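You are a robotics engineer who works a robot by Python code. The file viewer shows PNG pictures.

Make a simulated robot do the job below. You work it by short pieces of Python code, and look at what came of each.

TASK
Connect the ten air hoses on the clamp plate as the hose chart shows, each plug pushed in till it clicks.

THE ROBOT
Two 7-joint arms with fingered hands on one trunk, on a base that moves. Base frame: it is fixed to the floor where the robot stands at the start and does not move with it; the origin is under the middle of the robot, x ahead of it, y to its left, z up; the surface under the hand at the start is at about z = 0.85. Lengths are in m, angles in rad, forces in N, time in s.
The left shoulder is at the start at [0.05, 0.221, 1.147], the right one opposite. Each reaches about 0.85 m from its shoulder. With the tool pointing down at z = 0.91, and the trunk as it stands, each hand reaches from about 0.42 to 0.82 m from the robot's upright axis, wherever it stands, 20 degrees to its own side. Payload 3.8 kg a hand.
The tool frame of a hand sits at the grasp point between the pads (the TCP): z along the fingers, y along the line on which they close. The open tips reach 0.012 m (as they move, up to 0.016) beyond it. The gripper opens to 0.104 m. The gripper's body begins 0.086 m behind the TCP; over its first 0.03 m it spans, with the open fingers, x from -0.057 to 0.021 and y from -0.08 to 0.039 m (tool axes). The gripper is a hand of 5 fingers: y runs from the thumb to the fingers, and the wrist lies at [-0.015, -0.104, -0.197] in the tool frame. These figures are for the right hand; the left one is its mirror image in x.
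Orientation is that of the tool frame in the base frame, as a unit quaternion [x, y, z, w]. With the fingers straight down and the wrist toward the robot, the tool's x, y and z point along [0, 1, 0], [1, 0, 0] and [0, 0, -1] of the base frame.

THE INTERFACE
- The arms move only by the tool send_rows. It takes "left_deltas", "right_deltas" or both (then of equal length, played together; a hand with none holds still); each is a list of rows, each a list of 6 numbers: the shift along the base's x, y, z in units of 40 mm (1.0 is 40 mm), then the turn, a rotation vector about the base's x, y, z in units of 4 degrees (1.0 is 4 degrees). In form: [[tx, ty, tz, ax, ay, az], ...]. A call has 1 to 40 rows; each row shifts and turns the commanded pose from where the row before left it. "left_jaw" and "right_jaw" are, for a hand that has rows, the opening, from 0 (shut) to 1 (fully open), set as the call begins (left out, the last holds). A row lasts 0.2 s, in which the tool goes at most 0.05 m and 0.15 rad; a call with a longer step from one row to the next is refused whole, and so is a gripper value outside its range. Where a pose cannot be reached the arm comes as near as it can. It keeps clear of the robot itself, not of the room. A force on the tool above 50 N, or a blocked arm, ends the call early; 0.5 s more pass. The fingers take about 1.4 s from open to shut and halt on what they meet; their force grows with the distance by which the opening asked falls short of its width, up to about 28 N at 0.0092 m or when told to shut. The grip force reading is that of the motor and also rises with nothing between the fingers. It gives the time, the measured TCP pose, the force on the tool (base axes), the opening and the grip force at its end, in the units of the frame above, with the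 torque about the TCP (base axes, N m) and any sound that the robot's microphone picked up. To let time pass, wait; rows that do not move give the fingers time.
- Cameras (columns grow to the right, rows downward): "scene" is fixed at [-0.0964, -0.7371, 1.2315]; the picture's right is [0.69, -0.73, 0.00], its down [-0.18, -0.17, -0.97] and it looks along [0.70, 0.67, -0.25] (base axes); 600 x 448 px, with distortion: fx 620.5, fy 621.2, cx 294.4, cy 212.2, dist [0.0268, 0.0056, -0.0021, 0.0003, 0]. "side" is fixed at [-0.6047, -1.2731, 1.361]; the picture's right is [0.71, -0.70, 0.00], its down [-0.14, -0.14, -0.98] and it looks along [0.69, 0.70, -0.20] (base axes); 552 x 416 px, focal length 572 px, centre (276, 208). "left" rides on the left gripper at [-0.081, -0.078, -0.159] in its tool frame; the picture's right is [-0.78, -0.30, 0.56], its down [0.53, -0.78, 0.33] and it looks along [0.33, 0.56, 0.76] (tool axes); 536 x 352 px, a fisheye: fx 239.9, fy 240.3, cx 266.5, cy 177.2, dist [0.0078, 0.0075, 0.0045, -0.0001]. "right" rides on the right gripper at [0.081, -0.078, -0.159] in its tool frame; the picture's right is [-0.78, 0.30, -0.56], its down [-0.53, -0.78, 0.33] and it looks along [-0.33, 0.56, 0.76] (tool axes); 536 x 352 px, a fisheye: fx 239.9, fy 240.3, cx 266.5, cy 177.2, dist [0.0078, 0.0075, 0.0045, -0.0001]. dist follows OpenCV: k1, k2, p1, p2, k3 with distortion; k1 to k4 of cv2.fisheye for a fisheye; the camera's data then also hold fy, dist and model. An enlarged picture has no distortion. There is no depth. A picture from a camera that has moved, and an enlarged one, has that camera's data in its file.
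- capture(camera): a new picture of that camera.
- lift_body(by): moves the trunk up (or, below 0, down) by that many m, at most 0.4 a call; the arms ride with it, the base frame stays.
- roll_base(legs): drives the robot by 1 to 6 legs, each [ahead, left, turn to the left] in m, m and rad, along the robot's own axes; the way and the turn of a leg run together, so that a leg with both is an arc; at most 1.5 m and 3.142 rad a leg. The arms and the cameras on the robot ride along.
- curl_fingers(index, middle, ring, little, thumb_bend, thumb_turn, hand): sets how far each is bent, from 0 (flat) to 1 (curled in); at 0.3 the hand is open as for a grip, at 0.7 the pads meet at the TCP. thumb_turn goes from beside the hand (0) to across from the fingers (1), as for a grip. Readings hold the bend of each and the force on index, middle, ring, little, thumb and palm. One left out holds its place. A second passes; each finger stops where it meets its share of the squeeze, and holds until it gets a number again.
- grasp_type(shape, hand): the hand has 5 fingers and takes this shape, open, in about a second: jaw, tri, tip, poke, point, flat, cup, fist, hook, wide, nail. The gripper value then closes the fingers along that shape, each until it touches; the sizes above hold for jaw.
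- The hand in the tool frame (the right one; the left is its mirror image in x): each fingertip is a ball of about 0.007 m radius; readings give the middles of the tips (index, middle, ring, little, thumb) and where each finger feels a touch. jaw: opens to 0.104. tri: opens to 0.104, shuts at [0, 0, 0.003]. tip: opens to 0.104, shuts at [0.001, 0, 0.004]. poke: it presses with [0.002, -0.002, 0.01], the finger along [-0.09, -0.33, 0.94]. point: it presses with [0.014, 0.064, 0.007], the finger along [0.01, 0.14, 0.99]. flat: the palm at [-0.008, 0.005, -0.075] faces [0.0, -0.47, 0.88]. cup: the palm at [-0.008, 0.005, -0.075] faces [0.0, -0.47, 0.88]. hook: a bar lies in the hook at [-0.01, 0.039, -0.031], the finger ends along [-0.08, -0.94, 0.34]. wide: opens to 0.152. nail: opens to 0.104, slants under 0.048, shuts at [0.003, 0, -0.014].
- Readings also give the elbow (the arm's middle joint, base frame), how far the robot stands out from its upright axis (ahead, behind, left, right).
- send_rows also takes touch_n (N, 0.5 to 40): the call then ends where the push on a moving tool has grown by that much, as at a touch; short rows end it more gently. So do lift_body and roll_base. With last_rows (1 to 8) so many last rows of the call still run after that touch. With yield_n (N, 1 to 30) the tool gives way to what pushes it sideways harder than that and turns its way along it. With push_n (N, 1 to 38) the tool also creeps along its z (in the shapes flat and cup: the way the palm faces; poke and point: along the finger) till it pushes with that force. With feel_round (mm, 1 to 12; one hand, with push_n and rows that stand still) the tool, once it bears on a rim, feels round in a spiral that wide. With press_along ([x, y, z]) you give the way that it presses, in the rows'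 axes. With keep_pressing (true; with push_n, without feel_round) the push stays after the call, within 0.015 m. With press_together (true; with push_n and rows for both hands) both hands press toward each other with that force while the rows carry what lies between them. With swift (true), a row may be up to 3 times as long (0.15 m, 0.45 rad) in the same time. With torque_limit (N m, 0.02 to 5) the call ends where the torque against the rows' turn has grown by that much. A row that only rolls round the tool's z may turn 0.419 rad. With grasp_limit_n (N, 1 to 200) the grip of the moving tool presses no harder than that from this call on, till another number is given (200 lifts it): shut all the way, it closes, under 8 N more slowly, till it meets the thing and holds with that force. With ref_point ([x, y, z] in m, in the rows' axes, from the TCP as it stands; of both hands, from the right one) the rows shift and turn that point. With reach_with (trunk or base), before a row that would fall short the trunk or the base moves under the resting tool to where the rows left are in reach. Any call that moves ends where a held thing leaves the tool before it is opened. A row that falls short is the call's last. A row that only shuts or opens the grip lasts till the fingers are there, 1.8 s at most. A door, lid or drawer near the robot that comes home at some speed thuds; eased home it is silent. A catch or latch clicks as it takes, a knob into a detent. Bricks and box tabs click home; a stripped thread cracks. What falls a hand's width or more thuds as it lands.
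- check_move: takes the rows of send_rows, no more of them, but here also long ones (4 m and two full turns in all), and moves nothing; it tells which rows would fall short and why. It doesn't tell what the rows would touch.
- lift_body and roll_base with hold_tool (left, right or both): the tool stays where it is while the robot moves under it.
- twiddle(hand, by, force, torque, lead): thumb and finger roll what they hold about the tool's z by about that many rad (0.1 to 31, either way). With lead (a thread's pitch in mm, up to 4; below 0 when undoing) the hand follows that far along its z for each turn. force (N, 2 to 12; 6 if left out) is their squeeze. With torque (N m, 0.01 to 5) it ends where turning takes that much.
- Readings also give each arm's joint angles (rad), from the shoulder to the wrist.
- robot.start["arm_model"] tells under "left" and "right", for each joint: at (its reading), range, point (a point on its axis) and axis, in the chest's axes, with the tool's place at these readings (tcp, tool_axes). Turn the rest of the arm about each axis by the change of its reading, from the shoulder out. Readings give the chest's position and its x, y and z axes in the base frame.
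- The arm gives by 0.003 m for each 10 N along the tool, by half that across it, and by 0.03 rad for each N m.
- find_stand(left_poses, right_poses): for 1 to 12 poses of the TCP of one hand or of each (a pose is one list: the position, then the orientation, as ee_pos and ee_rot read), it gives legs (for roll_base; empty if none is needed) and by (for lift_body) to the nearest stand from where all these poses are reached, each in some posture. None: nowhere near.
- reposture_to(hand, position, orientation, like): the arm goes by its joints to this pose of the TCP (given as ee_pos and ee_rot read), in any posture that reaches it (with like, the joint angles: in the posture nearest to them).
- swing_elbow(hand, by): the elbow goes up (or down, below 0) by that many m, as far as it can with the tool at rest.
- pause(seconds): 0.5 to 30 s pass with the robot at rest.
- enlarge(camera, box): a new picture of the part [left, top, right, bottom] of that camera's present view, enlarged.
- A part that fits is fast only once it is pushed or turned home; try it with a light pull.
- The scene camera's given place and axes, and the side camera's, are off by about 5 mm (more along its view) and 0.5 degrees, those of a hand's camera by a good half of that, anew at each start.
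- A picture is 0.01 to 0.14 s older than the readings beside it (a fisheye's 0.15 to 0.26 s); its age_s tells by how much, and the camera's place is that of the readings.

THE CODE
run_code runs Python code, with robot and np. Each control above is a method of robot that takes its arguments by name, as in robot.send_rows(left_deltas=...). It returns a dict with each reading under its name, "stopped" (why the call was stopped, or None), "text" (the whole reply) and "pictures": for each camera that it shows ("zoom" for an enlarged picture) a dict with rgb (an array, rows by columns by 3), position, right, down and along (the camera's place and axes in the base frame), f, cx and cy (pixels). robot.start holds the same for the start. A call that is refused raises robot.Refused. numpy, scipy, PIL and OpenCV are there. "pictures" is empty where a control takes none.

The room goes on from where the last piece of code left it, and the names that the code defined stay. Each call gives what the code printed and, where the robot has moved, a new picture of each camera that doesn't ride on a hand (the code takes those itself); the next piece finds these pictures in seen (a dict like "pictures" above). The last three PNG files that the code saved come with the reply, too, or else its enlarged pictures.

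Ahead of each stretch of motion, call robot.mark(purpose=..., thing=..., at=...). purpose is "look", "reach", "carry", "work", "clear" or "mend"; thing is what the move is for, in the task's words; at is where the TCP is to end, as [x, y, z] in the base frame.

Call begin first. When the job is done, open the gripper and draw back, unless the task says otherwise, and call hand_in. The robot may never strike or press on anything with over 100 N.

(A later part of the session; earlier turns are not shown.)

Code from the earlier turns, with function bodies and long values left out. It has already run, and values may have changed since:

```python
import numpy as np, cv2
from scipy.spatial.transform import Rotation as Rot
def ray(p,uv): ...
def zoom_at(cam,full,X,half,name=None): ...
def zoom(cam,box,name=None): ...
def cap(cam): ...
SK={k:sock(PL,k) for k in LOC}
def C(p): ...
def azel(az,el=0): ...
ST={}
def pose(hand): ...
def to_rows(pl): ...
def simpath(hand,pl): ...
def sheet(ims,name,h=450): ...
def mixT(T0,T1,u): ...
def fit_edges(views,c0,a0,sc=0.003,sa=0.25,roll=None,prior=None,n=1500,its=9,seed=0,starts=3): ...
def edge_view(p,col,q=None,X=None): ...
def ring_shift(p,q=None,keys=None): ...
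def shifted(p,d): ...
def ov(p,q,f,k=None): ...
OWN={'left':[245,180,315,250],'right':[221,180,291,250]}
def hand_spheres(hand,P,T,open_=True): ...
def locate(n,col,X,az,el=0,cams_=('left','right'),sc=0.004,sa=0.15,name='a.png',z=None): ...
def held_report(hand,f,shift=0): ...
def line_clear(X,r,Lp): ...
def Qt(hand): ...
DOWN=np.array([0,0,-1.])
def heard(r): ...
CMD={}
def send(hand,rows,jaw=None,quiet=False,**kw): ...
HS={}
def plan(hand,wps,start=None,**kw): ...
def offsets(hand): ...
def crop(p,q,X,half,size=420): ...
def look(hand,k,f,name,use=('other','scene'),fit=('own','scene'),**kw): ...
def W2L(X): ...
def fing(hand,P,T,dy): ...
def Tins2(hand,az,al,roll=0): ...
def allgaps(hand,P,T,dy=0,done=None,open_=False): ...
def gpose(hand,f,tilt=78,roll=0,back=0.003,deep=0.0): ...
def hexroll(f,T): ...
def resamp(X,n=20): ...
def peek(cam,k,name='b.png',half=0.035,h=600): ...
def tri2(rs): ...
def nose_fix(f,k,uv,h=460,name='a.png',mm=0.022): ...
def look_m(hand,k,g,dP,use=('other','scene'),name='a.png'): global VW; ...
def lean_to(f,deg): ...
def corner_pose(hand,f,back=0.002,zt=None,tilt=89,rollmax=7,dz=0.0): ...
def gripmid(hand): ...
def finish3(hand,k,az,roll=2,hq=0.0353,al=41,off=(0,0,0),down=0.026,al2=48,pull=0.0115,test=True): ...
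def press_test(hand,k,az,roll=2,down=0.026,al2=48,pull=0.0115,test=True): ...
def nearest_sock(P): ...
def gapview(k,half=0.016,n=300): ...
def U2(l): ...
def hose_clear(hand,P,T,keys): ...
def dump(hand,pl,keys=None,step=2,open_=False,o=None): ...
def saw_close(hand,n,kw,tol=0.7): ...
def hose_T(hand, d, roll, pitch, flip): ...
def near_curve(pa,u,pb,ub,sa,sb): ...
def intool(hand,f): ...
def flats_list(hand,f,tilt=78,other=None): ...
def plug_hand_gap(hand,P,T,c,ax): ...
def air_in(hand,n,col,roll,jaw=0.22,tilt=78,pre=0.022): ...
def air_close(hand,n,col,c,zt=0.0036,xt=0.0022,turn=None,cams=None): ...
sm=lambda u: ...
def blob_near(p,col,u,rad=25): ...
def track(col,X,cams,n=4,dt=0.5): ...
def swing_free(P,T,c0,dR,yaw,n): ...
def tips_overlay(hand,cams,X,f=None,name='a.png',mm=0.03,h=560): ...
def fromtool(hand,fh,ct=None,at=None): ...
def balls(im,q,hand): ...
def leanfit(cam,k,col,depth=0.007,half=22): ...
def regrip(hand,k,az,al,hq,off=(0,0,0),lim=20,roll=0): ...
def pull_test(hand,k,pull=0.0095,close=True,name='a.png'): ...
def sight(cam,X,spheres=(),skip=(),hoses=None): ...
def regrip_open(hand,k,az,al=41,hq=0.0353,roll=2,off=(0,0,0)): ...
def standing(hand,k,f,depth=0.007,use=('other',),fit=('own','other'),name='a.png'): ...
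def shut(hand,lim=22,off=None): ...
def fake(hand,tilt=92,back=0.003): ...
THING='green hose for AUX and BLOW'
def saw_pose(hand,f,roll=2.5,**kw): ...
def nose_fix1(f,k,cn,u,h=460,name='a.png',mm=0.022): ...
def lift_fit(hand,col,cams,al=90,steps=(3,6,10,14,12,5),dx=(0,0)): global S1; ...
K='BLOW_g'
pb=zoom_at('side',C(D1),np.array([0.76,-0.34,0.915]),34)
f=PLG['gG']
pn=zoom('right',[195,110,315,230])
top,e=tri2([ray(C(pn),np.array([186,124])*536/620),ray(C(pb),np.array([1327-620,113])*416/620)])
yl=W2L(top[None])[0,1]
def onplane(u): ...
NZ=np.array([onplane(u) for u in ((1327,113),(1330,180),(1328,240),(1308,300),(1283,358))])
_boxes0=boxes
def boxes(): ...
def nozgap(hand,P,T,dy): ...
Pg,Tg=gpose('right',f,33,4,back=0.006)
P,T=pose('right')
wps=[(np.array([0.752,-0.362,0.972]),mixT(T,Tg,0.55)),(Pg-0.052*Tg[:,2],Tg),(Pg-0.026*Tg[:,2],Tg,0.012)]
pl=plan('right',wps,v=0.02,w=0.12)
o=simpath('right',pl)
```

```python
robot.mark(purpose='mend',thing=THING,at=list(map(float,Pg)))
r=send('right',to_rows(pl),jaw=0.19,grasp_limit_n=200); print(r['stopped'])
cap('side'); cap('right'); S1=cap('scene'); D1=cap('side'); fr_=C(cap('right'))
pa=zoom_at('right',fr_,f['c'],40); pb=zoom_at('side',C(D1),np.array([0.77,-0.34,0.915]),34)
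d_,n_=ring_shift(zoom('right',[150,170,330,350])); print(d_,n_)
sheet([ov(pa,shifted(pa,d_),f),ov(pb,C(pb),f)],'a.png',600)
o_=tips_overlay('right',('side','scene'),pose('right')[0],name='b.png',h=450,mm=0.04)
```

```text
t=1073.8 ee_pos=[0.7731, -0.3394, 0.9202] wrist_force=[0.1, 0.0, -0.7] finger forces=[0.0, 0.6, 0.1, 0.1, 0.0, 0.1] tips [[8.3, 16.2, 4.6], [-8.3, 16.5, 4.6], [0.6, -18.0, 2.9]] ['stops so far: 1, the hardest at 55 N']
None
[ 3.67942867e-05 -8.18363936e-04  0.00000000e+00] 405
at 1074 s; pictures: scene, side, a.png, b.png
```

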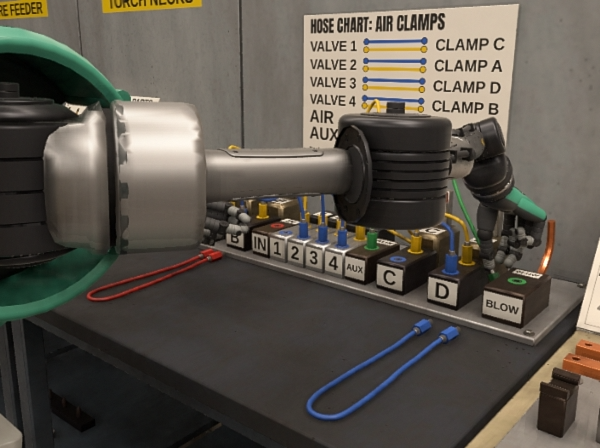

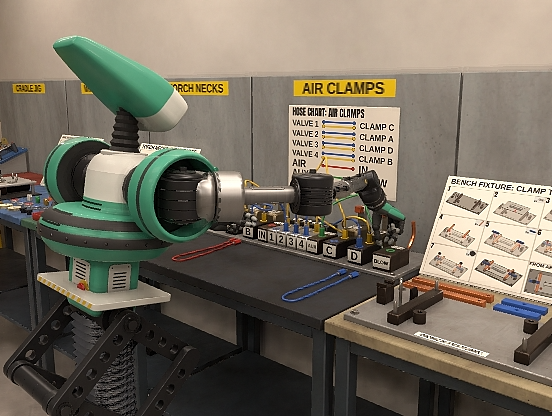

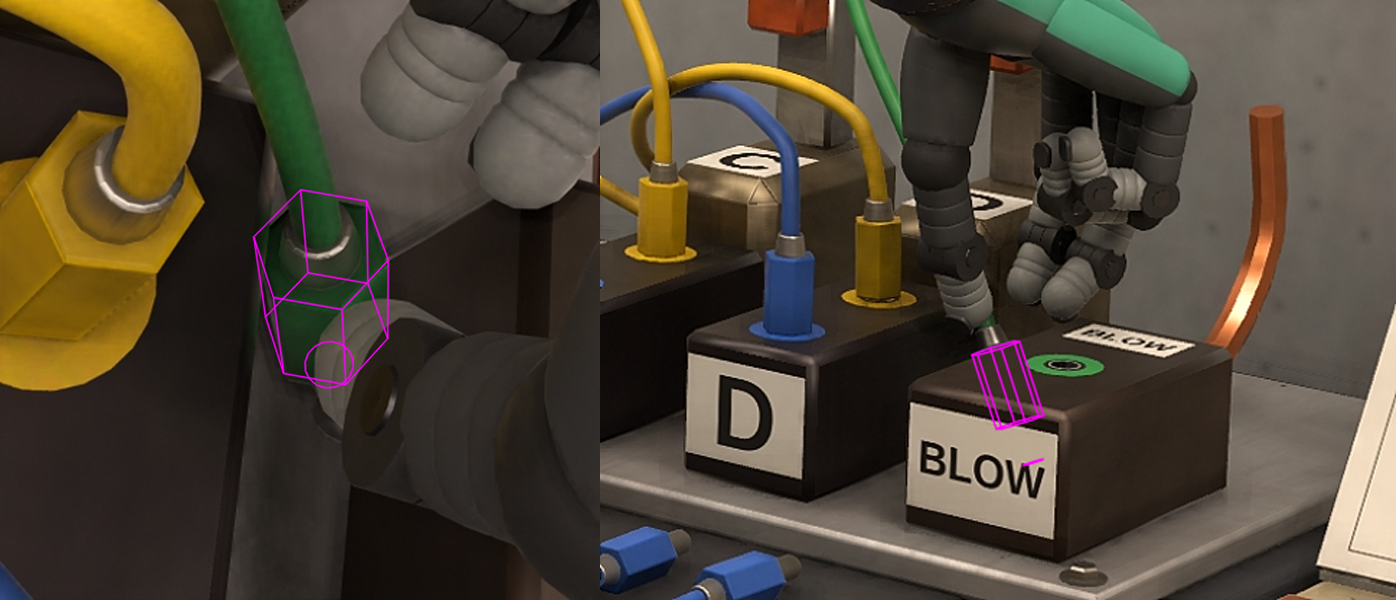

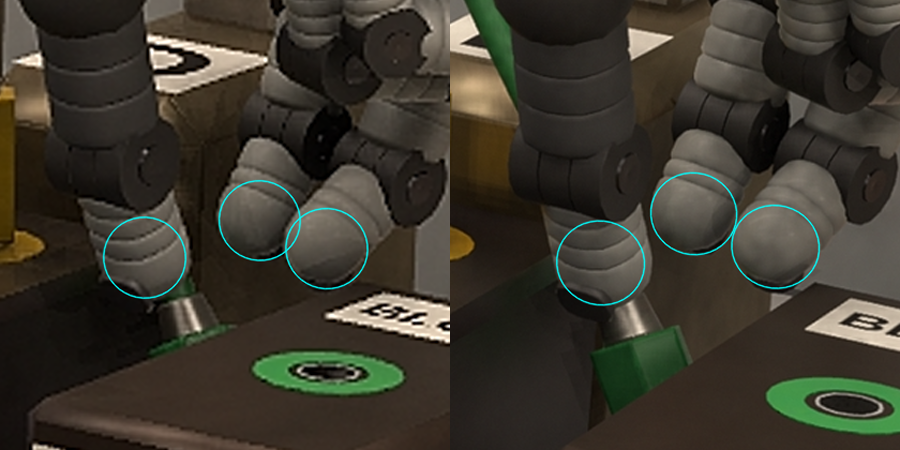

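```python
ps=zoom_at('scene',C(S1),f['c'],37); qa=shifted(pa,d_)
f2=fit_edges([edge_view(pa,'g',qa,f['c']),edge_view(ps,'g',C(ps),f['c'])],f['c'],f['ax'],sc=0.002,sa=0.06,its=14,starts=3,roll=f['roll'],n=1300)
print(np.round(f2['c'],4),np.round(f2['ax'],3),'tip',np.round(f2['tip'],4),f2['alts']); intool('right',f2)
q=C(ps); im,M=crop({'rgb':ov(ps,q,f2)},q,f2['c']+[0,0,0.01],q['f']*0.035/np.linalg.norm(f2['c']-q['position']))
sheet([ov(pa,qa,f2),im],'a.png',600)
```

```text
[ 0.7722 -0.3403  0.8875] [-0.091 -0.505 -0.858] tip [ 0.7697 -0.3539  0.8643] [(41.7, [0.0, 0.0, 0.0]), (41.1, [0.0, 0.0, -0.0]), (40.9, [0.0, -0.0, -0.0])]
in tool [-3.7 -1.7 32.5] tilt 35.6 side -0.3 hexroll 25.3
at 1074 s; pictures: a.png
```

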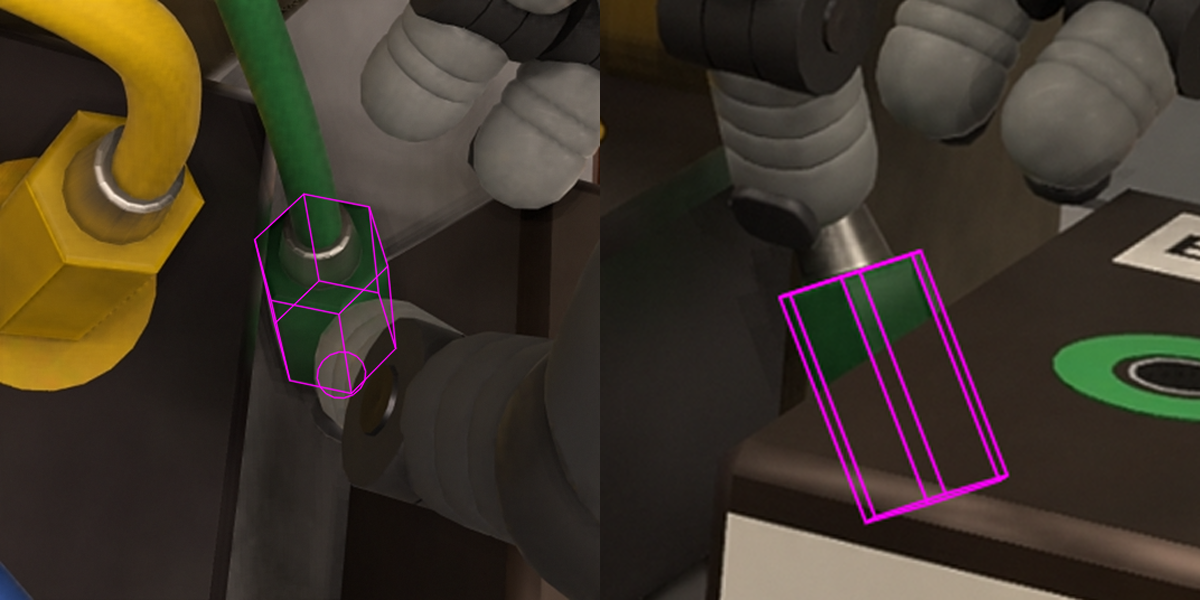

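```python
P,T=pose('right'); Pg2=f2['c']-0.006*f2['ax']-T@Qt('right'); print(np.round(Pg2,4),allgaps('right',Pg2,T,0.006))
rows=to_rows(plan('right',[(Pg2+[0,0,0.008],T),(Pg2,T,0.004)],v=0.006,w=0.05))
r=send('right',rows,touch_n=4); print(r['stopped'],r.get('right_touch'))
cap('side'); cap('right'); S1=cap('scene'); pa=zoom('right',OWN['right']); ps=zoom_at('scene',C(S1),f2['c']+[0,0,0.02],37)
intool('right',f2); sheet([ov(pa,C(pa),f2),ps],'a.png',560)
```

```text
[ 0.773  -0.3376  0.8962] [ 6  2 19 25]
t=1075.8 ee_pos=[0.7738, -0.3376, 0.898] wrist_force=[1.1, 1.9, 1.9] finger forces=[0.0, 2.8, 0.0, 0.0, 0.1, 0.1] tips [[8.3, 16.2, 4.6], [-9.0, 17.5, 4.3], [0.6, -18.0, 2.9]] ['stops so far: 1, the hardest at 55 N']
None [None, [-0.0147, 0.0214, 0.0023], None, None, None]
in tool [-3.8 -1.3 10.2] tilt 35.6 side -0.3 hexroll 25.3
at 1076 s; pictures: scene, side, a.png
```

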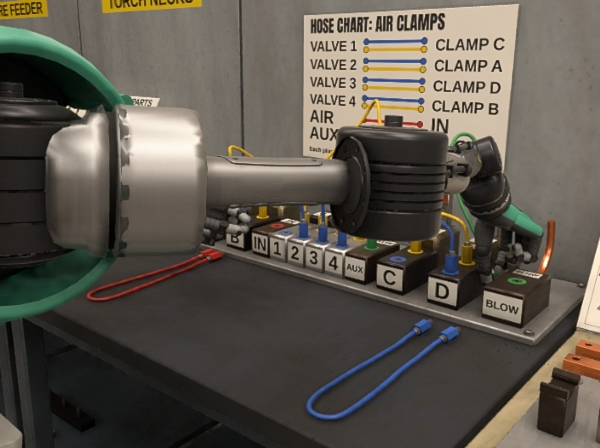

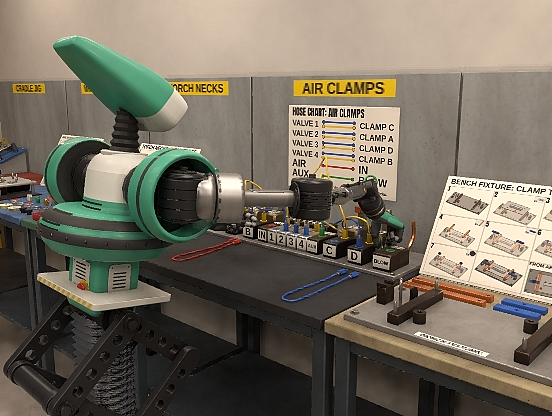

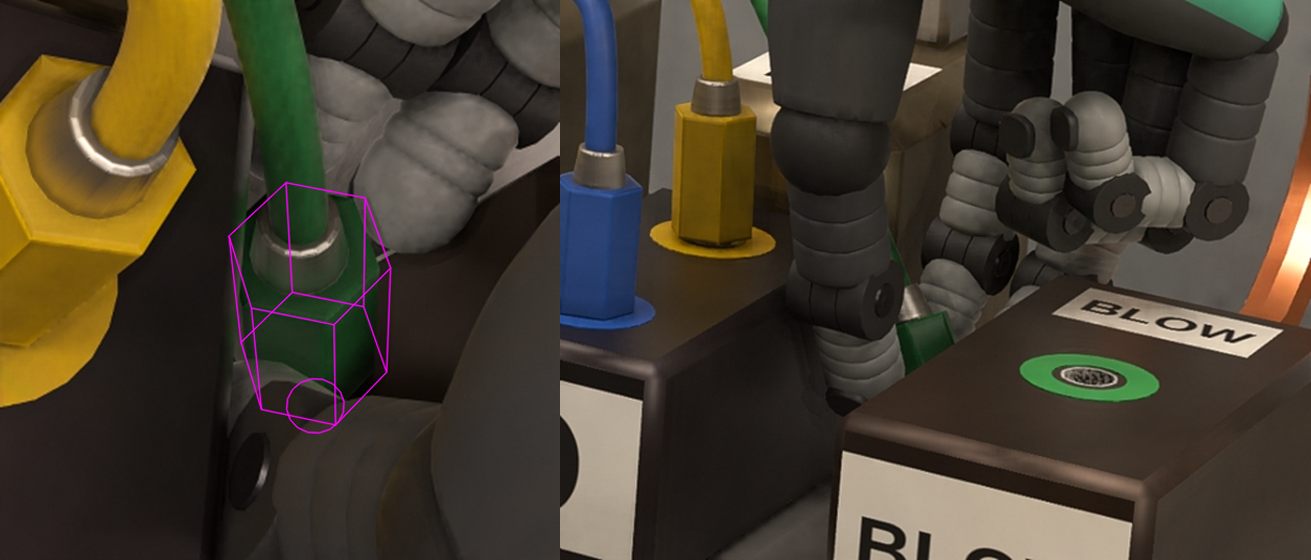

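```python
r=send('right',[[0,0.0016/0.04,-0.0012/0.04,0,0,0],[0]*6]); print(r.get('right_touch')); c_=intool('right',f2); ff=ST['right_finger forces']
if max(ff[:2])<1.5 and ff[2]<1.5:
    r=send('right',[[0]*6]*2,jaw=0.0,grasp_limit_n=15); print(r.get('right_touch'),offsets('right') if r.get('right_touch') else None)
cap('side'); cap('right'); S1=cap('scene'); pa=zoom('right',OWN['right']); ps=zoom_at('scene',C(S1),f2['c']+[0,0,0.02],37)
sheet([pa,ps],'a.png',560)
```

```text
t=1076.8 ee_pos=[0.7725, -0.3363, 0.8955] wrist_force=[-0.1, 0.2, -0.2] finger forces=[0.0, 1.2, 0.0, 0.1, 0.5, 0.0] tips [[8.3, 16.2, 4.6], [-8.6, 16.9, 4.2], [0.6, -18.0, 2.9]] ['stops so far: 1, the hardest at 55 N']
[None, [-0.0141, 0.0212, 0.0012], None, None, [0.0079, -0.0286, -0.017]]
in tool [-4.6  0.3  7.7] tilt 35.6 side -0.3 hexroll 25.3
t=1077.7 ee_pos=[0.7728, -0.3358, 0.8955] wrist_force=[-0.3, 0.5, -0.1] finger forces=[3.7, 5.8, 0.0, 0.0, 8.3, 0.1] tips [[8.4, 10.0, 4.0], [-9.0, 12.3, 4.5], [-0.5, -12.7, 3.3]] ['stops so far: 1, the hardest at 55 N']
[[0.0065, 0.007, 0.0002], [-0.0076, 0.0099, 0.0025], None, None, [0.0, -0.0075, 0.0041]] [-3.8, -2.0, 0.8]
at 1078 s; pictures: scene, side, a.png
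```

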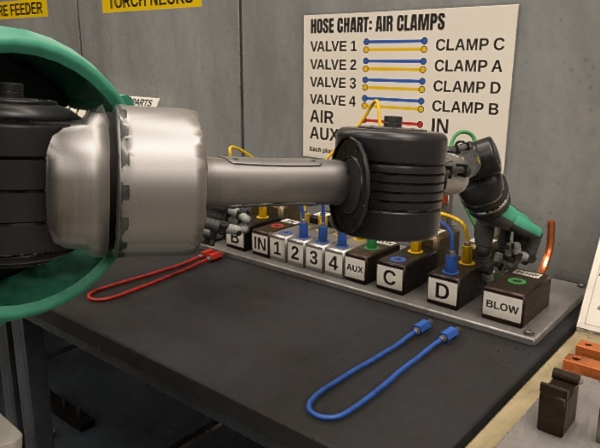

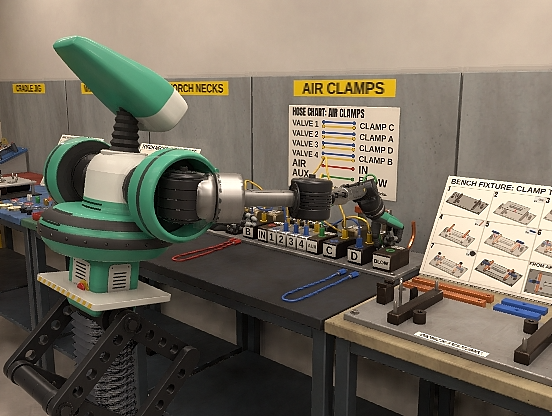

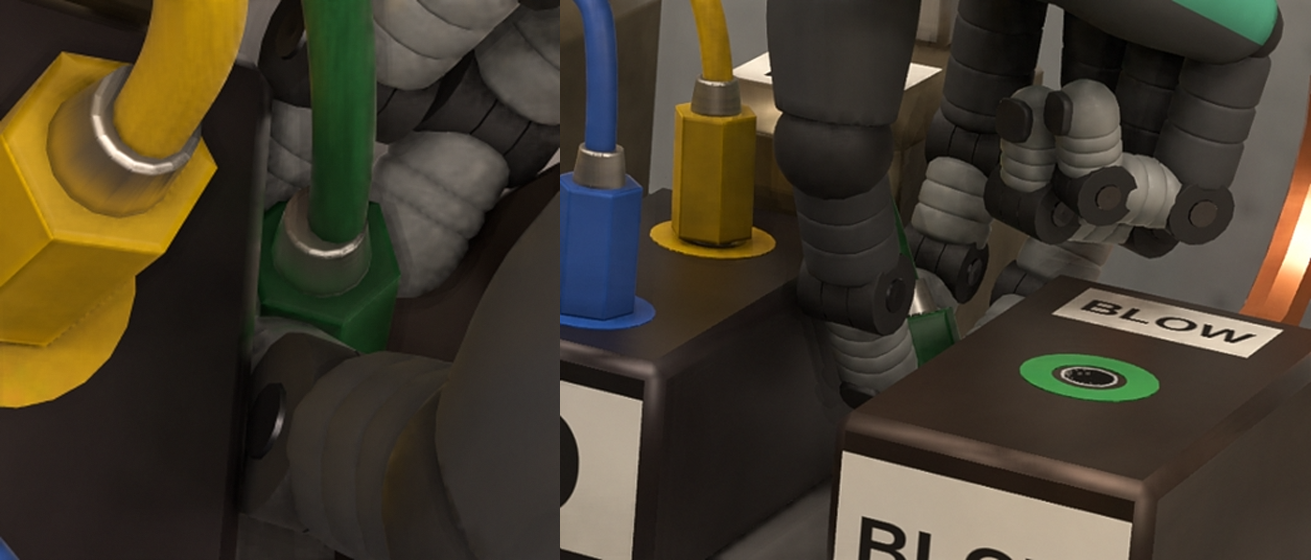

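```python
P,T=pose('right'); up=-T[:,2]*0.5+np.array([0,0,0.5]); up/=np.linalg.norm(up)
robot.mark(purpose='mend',thing=THING,at=list(map(float,P+0.066*up)))
r=send('right',[[*map(float,up*d/40),0,0,0] for d in (3,6,9,12,14,14,8)],grasp_limit_n=17); print(r['stopped'],r.get('right_touch'))
cap('side'); cap('right'); cap('left'); S1=cap('scene'); D1=cap('side'); dP=pose('right')[0]-P
f=locate('tmp','g',f2['c']+dP,np.degrees(np.arctan2(f2['ax'][1],f2['ax'][0])),el=-60,cams_=('right','scene','side'),sc=0.003,sa=0.15); held_report('right',f); intool('right',f)
```

```text
t=1079.7 ee_pos=[0.7728, -0.3401, 0.9614] wrist_force=[0.3, 0.4, -0.2] finger forces=[6.0, 8.2, 0.1, 0.0, 12.2, 0.1] tips [[7.7, 9.8, 4.4], [-8.4, 11.5, 2.9], [0.2, -11.7, 1.9]] ['stops so far: 1, the hardest at 55 N']
None [[0.0051, 0.007, 0.001], [-0.0073, 0.0075, 0.004], None, None, [-0.0001, -0.0064, 0.0031]]
tmp [ 0.771  -0.3414  0.9544] az -106.4 el -65.0 roll 135 cost -80.2 
[(80.2, [0.0, 0.0, 0.0]), (79.3, [-0.0, -0.1, -0.0]), (79.1, [-0.0, -0.0, 0.0]), (79.0, [-0.0, -0.1, 0.0])]
held: centre [-2.2 -1.6  6.8] tilt 29.6 side -3.3 alts [(80.2, [0.0, 0.0, 0.0]), (79.3, [-0.0, -0.1, -0.0]), (79.1, [-0.0, -0.0, 0.0]), (79.0, [-0.0, -0.1, 0.0])]
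in tool [-2.2 -1.6  6.8] tilt 29.7 side -3.3 hexroll -27.6
at 1080 s; pictures: scene, side, a.png
```

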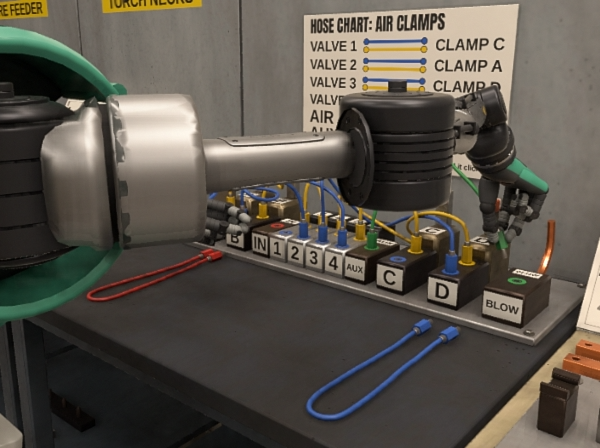

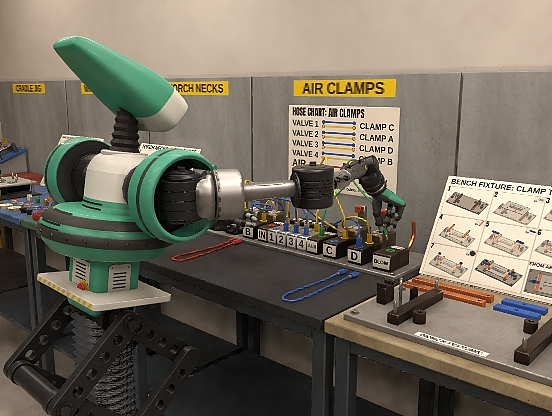

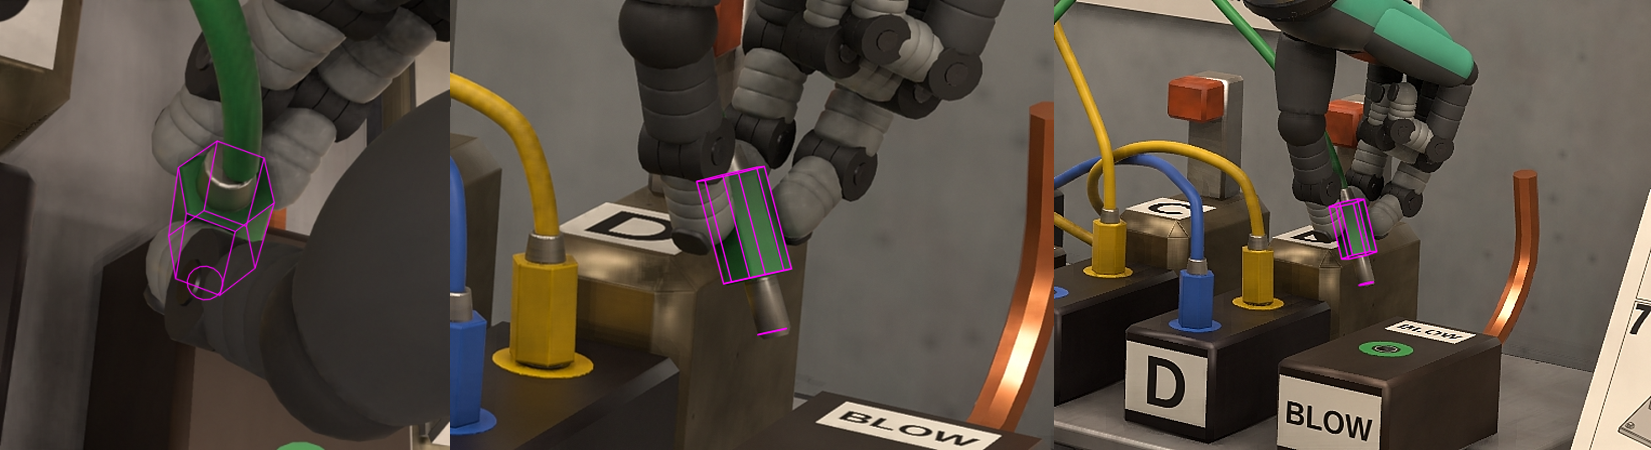

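```python
fh=f; AZ=72
def upright_pose(hand,k,az,fh,h):
    T0=Tins2(hand,az,fh['tilt'],0); a=T0@fh['at']; v=np.cross(a,DOWN); T1=Rot.from_rotvec(v/np.linalg.norm(v)*np.arccos(a@DOWN)).as_matrix()@T0
    return SK[k]+[0,0,h]-T1@(fh['ct']+0.028*fh['at']),T1
Pt,Tt=upright_pose('right',K,AZ,fh,0.008)
pl=plan('right',[(Pt+[0.006,0.007,0.011],Tt),(Pt,Tt,0.008)],v=0.018,w=0.09); o=simpath('right',pl); print(len(o),np.round(o[-1][0],2),max(x[1] for x in o),[int(allgaps('right',p_,t_,0.002).min()) for p_,t_ in pl[0]],allgaps('right',Pt-[0,0,0.023],Tt,0.002))
tipt=fh['ct']+0.028*fh['at']; print([round(float((p_+t_@tipt)[2]),3) for p_,t_ in pl[0]])
if max(x[1] for x in o)<0.001:
    robot.mark(purpose='carry',thing=THING,at=list(map(float,Pt)))
    r=send('right',to_rows(pl)); print(r['stopped'],r.get('right_touch'))
    cap('side'); cap('left'); cap('right'); S1=cap('scene'); D1=cap('side')
    f=look('right',K,fh,'a.png',use=('other','scene','side'),fit=('own','other','scene'))
```

```text
9 [ 1.57  0.93 -1.44  1.25  1.39 -0.71  0.84] 0.00011767715878432497 [24, 29, 37, 39, 40, 39, 35, 31, 29] [ 6 10 71 77]
[0.929, 0.929, 0.929, 0.929, 0.93, 0.929, 0.925, 0.921, 0.92]
t=1081.8 ee_pos=[0.7316, -0.3884, 0.956] wrist_force=[-0.3, -0.8, 0.3] finger forces=[4.8, 7.5, 0.0, 0.1, 10.1, 0.0] tips [[8.1, 8.3, 2.8], [-9.0, 11.6, 3.4], [-1.2, -12.3, 3.5]] ['stops so far: 1, the hardest at 55 N']
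None [[0.0052, 0.0067, -0.0005], [-0.0078, 0.0079, 0.0043], None, None, [-0.0009, -0.0067, 0.003]]
held: centre [-4.5 -0.7  7.8] tilt 26.9 side -2.6 alts [(31.8, [0.0, 0.0, 0.0]), (31.1, [-0.1, 0.3, 0.0])]
own shift [-0. -0.] 146 other [-0.4  1.2] 171 | tip - socket (mm) [-0.5  1.3  8.4] lean (deg) [1.7 2.5]
at 1082 s; pictures: scene, side, a.png
```

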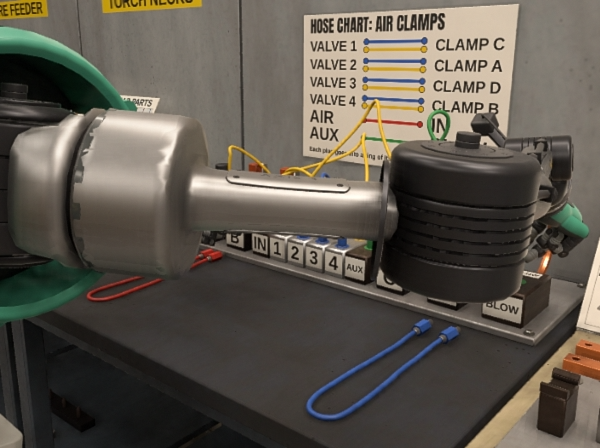

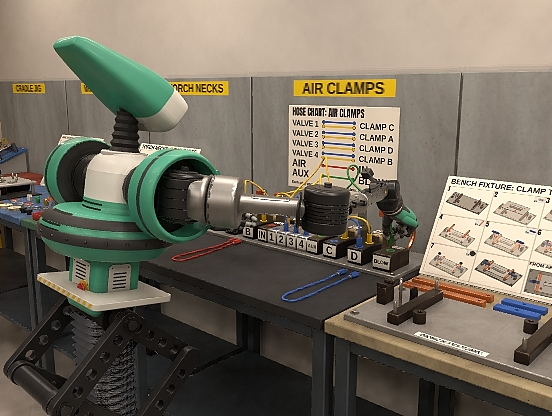

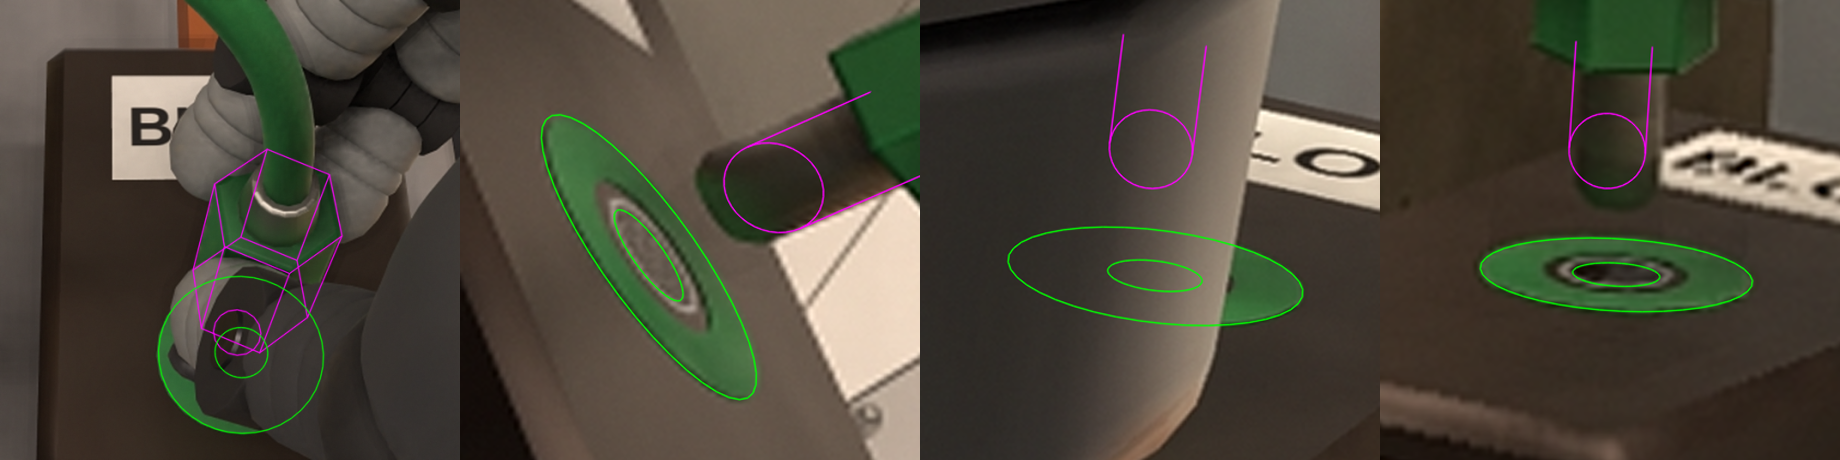

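```python
g=nose_fix(f,K,{'other':(293,198),'side':(235,172)},h=460)
if np.linalg.norm((g['tip']-SK[K])[:2])<0.003:
    P_0=pose('right')[0].copy(); lat=(SK[K]-g['tip'])*[1,1,0]; hz=g['tip'][2]-SK[K][2]
    robot.mark(purpose='work',thing=THING,at=list(map(float,P_0+lat-[0,0,hz+0.006])))
    steps=[lat+[0,0,-0.002],[0,0,-(hz-0.002)+0.001],[0,0,-0.003],[0,0,-0.003],[0,0,-0.002]]
    r=send('right',[[*map(float,np.array(d)/0.04),0,0,0] for d in steps],grasp_limit_n=22); dP=pose('right')[0]-P_0; print(heard(r),ST['right_ft_torque'],np.round(1000*dP,1),r.get('right_touch'))
    cap('side'); cap('left'); D1=cap('side'); g1=look_m('right',K,g,dP,use=('other','side'),name='b.png')
```

```text
tip - socket [0.  0.6 6.3] [0. 0.]
t=1084.0 ee_pos=[0.7318, -0.3896, 0.9434] wrist_force=[-1.4, 0.5, 1.1] finger forces=[7.7, 11.8, 0.1, 0.1, 18.0, 0.0] tips [[8.6, 7.3, 3.6], [-7.9, 12.1, 3.6], [-1.4, -11.3, 0.9]] ['stops so far: 1, the hardest at 55 N']
[] [-0.04, 0.02, 0.01] [  0.2  -1.2 -12.6] [[0.0048, 0.0075, 0.0004], [-0.0081, 0.0088, 0.0035], None, None, [-0.0012, -0.0058, 0.0026]]
predicted tip - socket [ 0.2 -0.6 -6.3]
at 1084 s; pictures: scene, side, a.png, b.png
```

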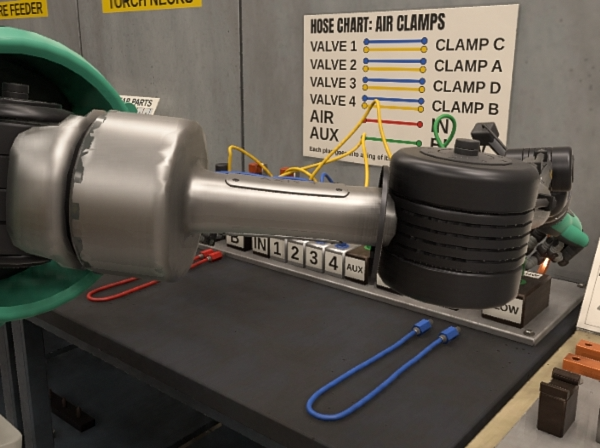

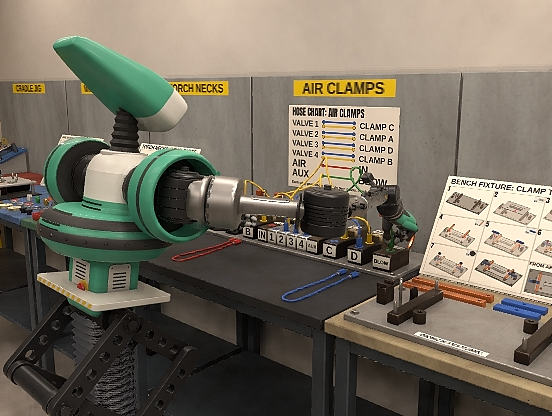

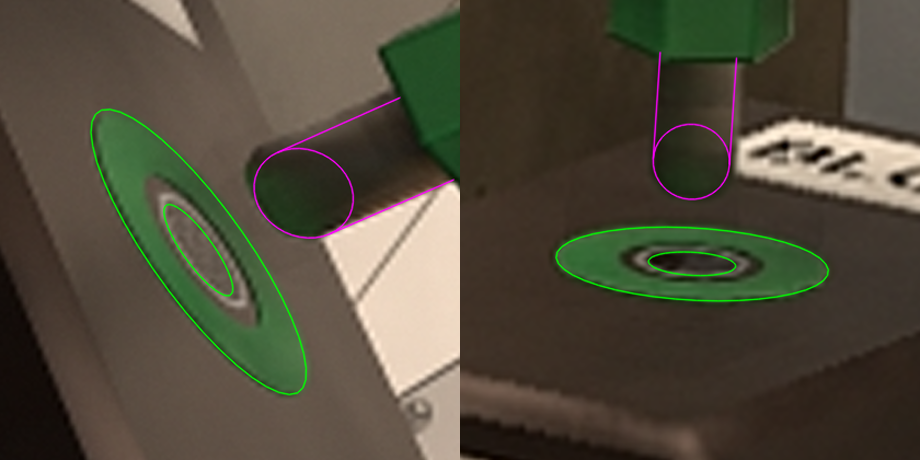

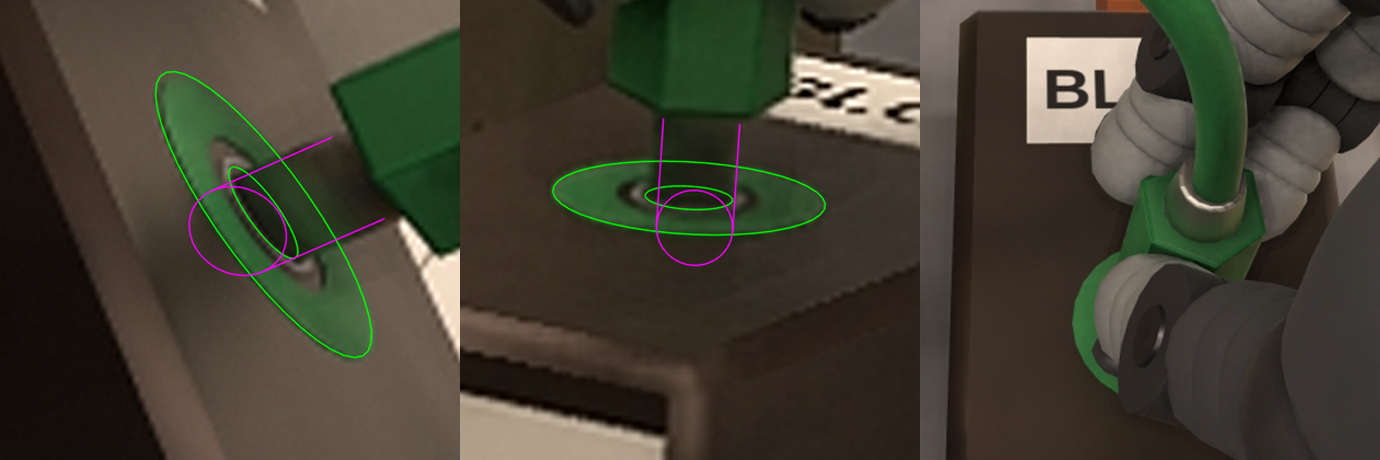

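```python
robot.mark(purpose='work',thing=THING,at=list(map(float,pose('right')[0]-[0,0,0.009])))
d=(-0.001*azel(AZ)+np.array([-0.0005,0,-0.022]))/6
r=send('right',[[*map(float,d/0.04),0,0,0]]*6,grasp_limit_n=26); print(heard(r),r.get('right_touch'),ST['right_ft_torque'])
cap('side'); cap('left'); D1=cap('side'); sheet([peek('left',K,name=None,half=0.03),zoom_at('side',C(D1),SK[K],34),zoom('right',OWN['right'])],'a.png',450)
```

```text
t=1085.6 ee_pos=[0.7325, -0.3902, 0.9318] wrist_force=[-0.8, 1.3, 15.5] finger forces=[12.9, 17.9, 0.0, 0.0, 26.5, 0.1] tips [[9.1, 8.5, 3.9], [-7.3, 11.9, 3.4], [1.2, -10.1, 1.6]] ['heard: snap', 'stops so far: 1, the hardest at 55 N']
['heard: snap'] [[0.0061, 0.0062, 0.0002], [-0.007, 0.0077, 0.0032], None, None, [-0.0005, -0.0059, 0.0024]] [-0.06, 0.04, 0.01]
at 1086 s; pictures: scene, side, a.png
```

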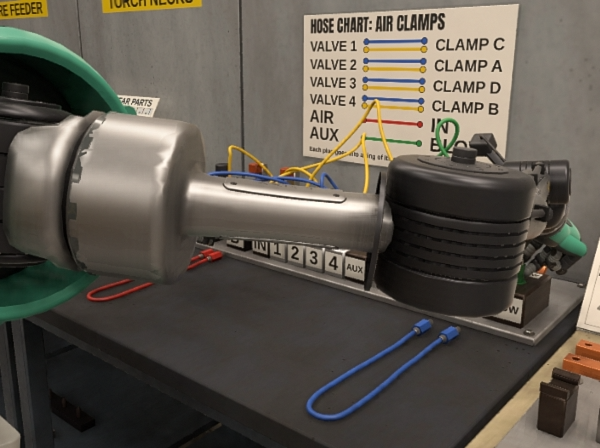

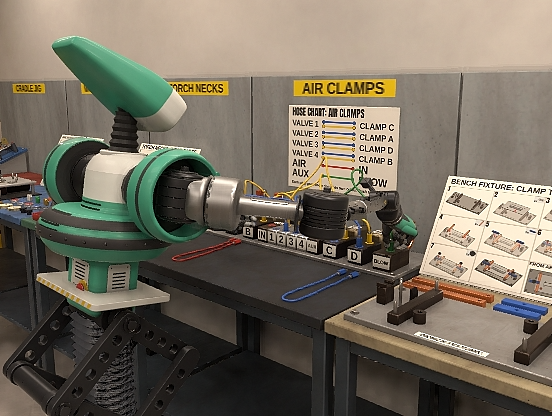

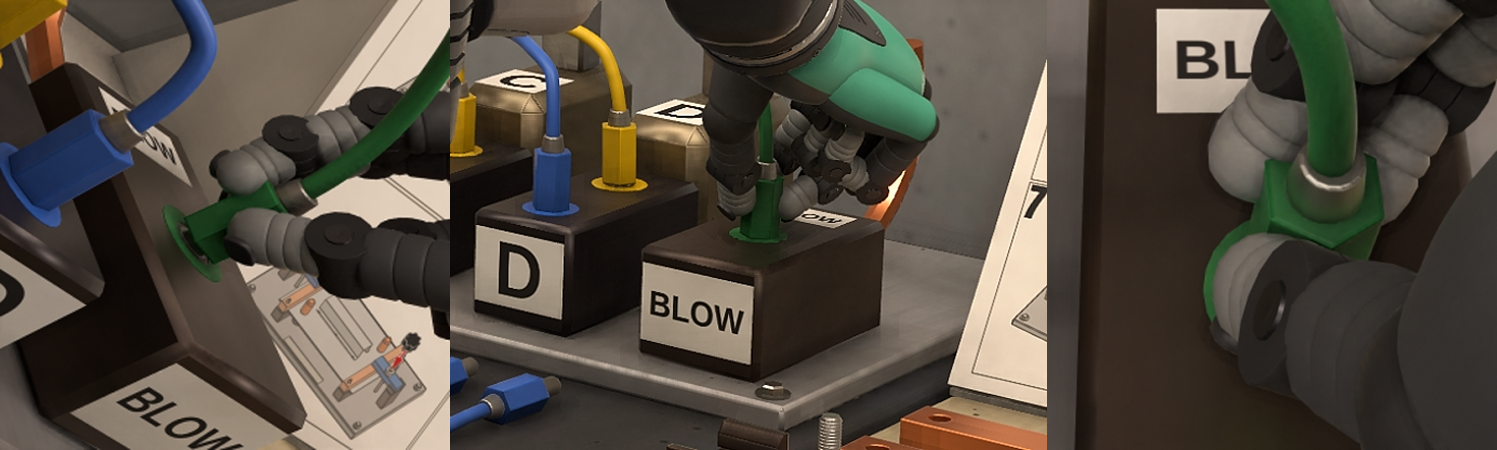

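```python
r=send('right',[[0,0,-0.0045/0.04,0,0,0]]*2); print(heard(r)); cap('side'); cap('left'); p0=peek('left',K,name=None,half=0.02); z0=pose('right')[0][2]
up=z0-CMD['right'][0][2]; print('compression',up)
r=send('right',[[0,0,up/3/0.04,0,0,0]]*3+[[0,0,0.0028/0.04,0,0,0]]*3+[[0]*6]*2); print('rise',round(1000*(pose('right')[0][2]-z0),1),heard(r),r.get('right_mean force'))
cap('side'); cap('left'); sheet([p0,peek('left',K,name=None,half=0.02),zoom('right',OWN['right'])],'a.png',450)
```

```text
t=1086.3 ee_pos=[0.7321, -0.3886, 0.9305] wrist_force=[-0.7, 2.4, 22.8] finger forces=[20.2, 20.4, 0.0, 0.0, 28.4, 0.0] tips [[7.9, 8.5, 3.6], [-6.1, 13.0, 2.4], [2.1, -9.9, 1.5]] ['stops so far: 1, the hardest at 55 N']
[]
compression 0.01881020109299092
t=1088.0 ee_pos=[0.7323, -0.3882, 0.9317] wrist_force=[1.9, 3.8, -7.5] finger forces=[15.9, 17.5, 0.1, 0.0, 23.6, 0.0] tips [[7.0, 9.2, 4.1], [-4.9, 13.0, 2.5], [1.0, -9.9, 2.1]] ['stops so far: 1, the hardest at 55 N']
rise 1.2 [] [1.27, 3.9, -6.76]
at 1088 s; pictures: scene, side, a.png
```

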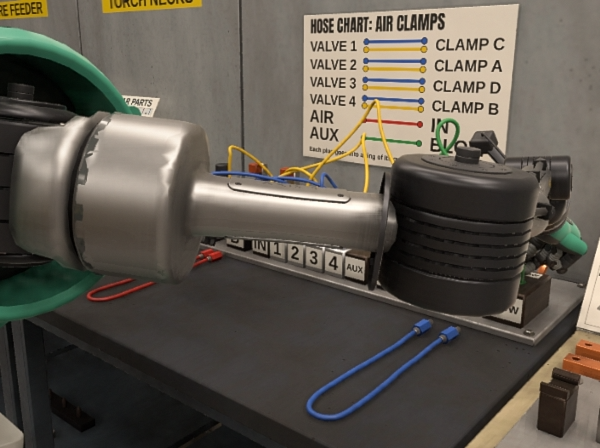

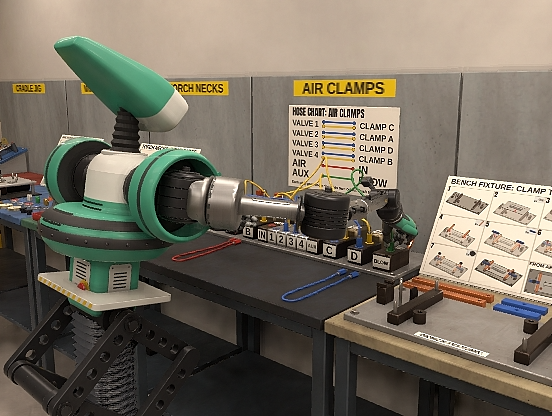

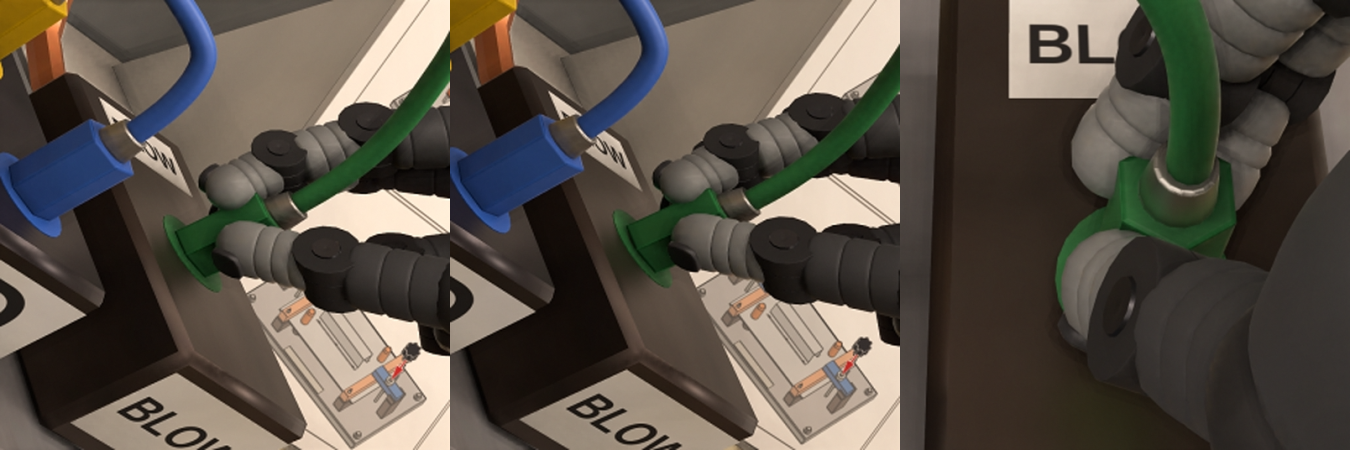

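```python
r=send('right',[[0.0003/0.04,0.0011/0.04,0.0018/0.04,0,0,0]]*2+[[0]*6]*2); print('rise',round(1000*(pose('right')[0][2]-z0),1),heard(r),r.get('right_mean force'),ST['right_ft_torque'])
cap('side'); cap('left'); sheet([p0,peek('left',K,name=None,half=0.02),zoom('right',OWN['right'])],'a.png',450)
```

```text
t=1090.0 ee_pos=[0.7327, -0.3894, 0.9412] wrist_force=[0.8, -0.7, 3.0] finger forces=[8.5, 14.3, 0.1, 0.0, 18.8, 0.0] tips [[9.3, 6.4, 2.9], [-7.8, 11.8, 1.5], [1.1, -8.9, 2.6]] ['heard: pop', 'stops so far: 1, the hardest at 55 N']
rise 10.7 ['heard: pop'] [-0.41, 0.36, -3.61] [-0.07, -0.07, 0.02]
at 1090 s; pictures: scene, side, a.png
```

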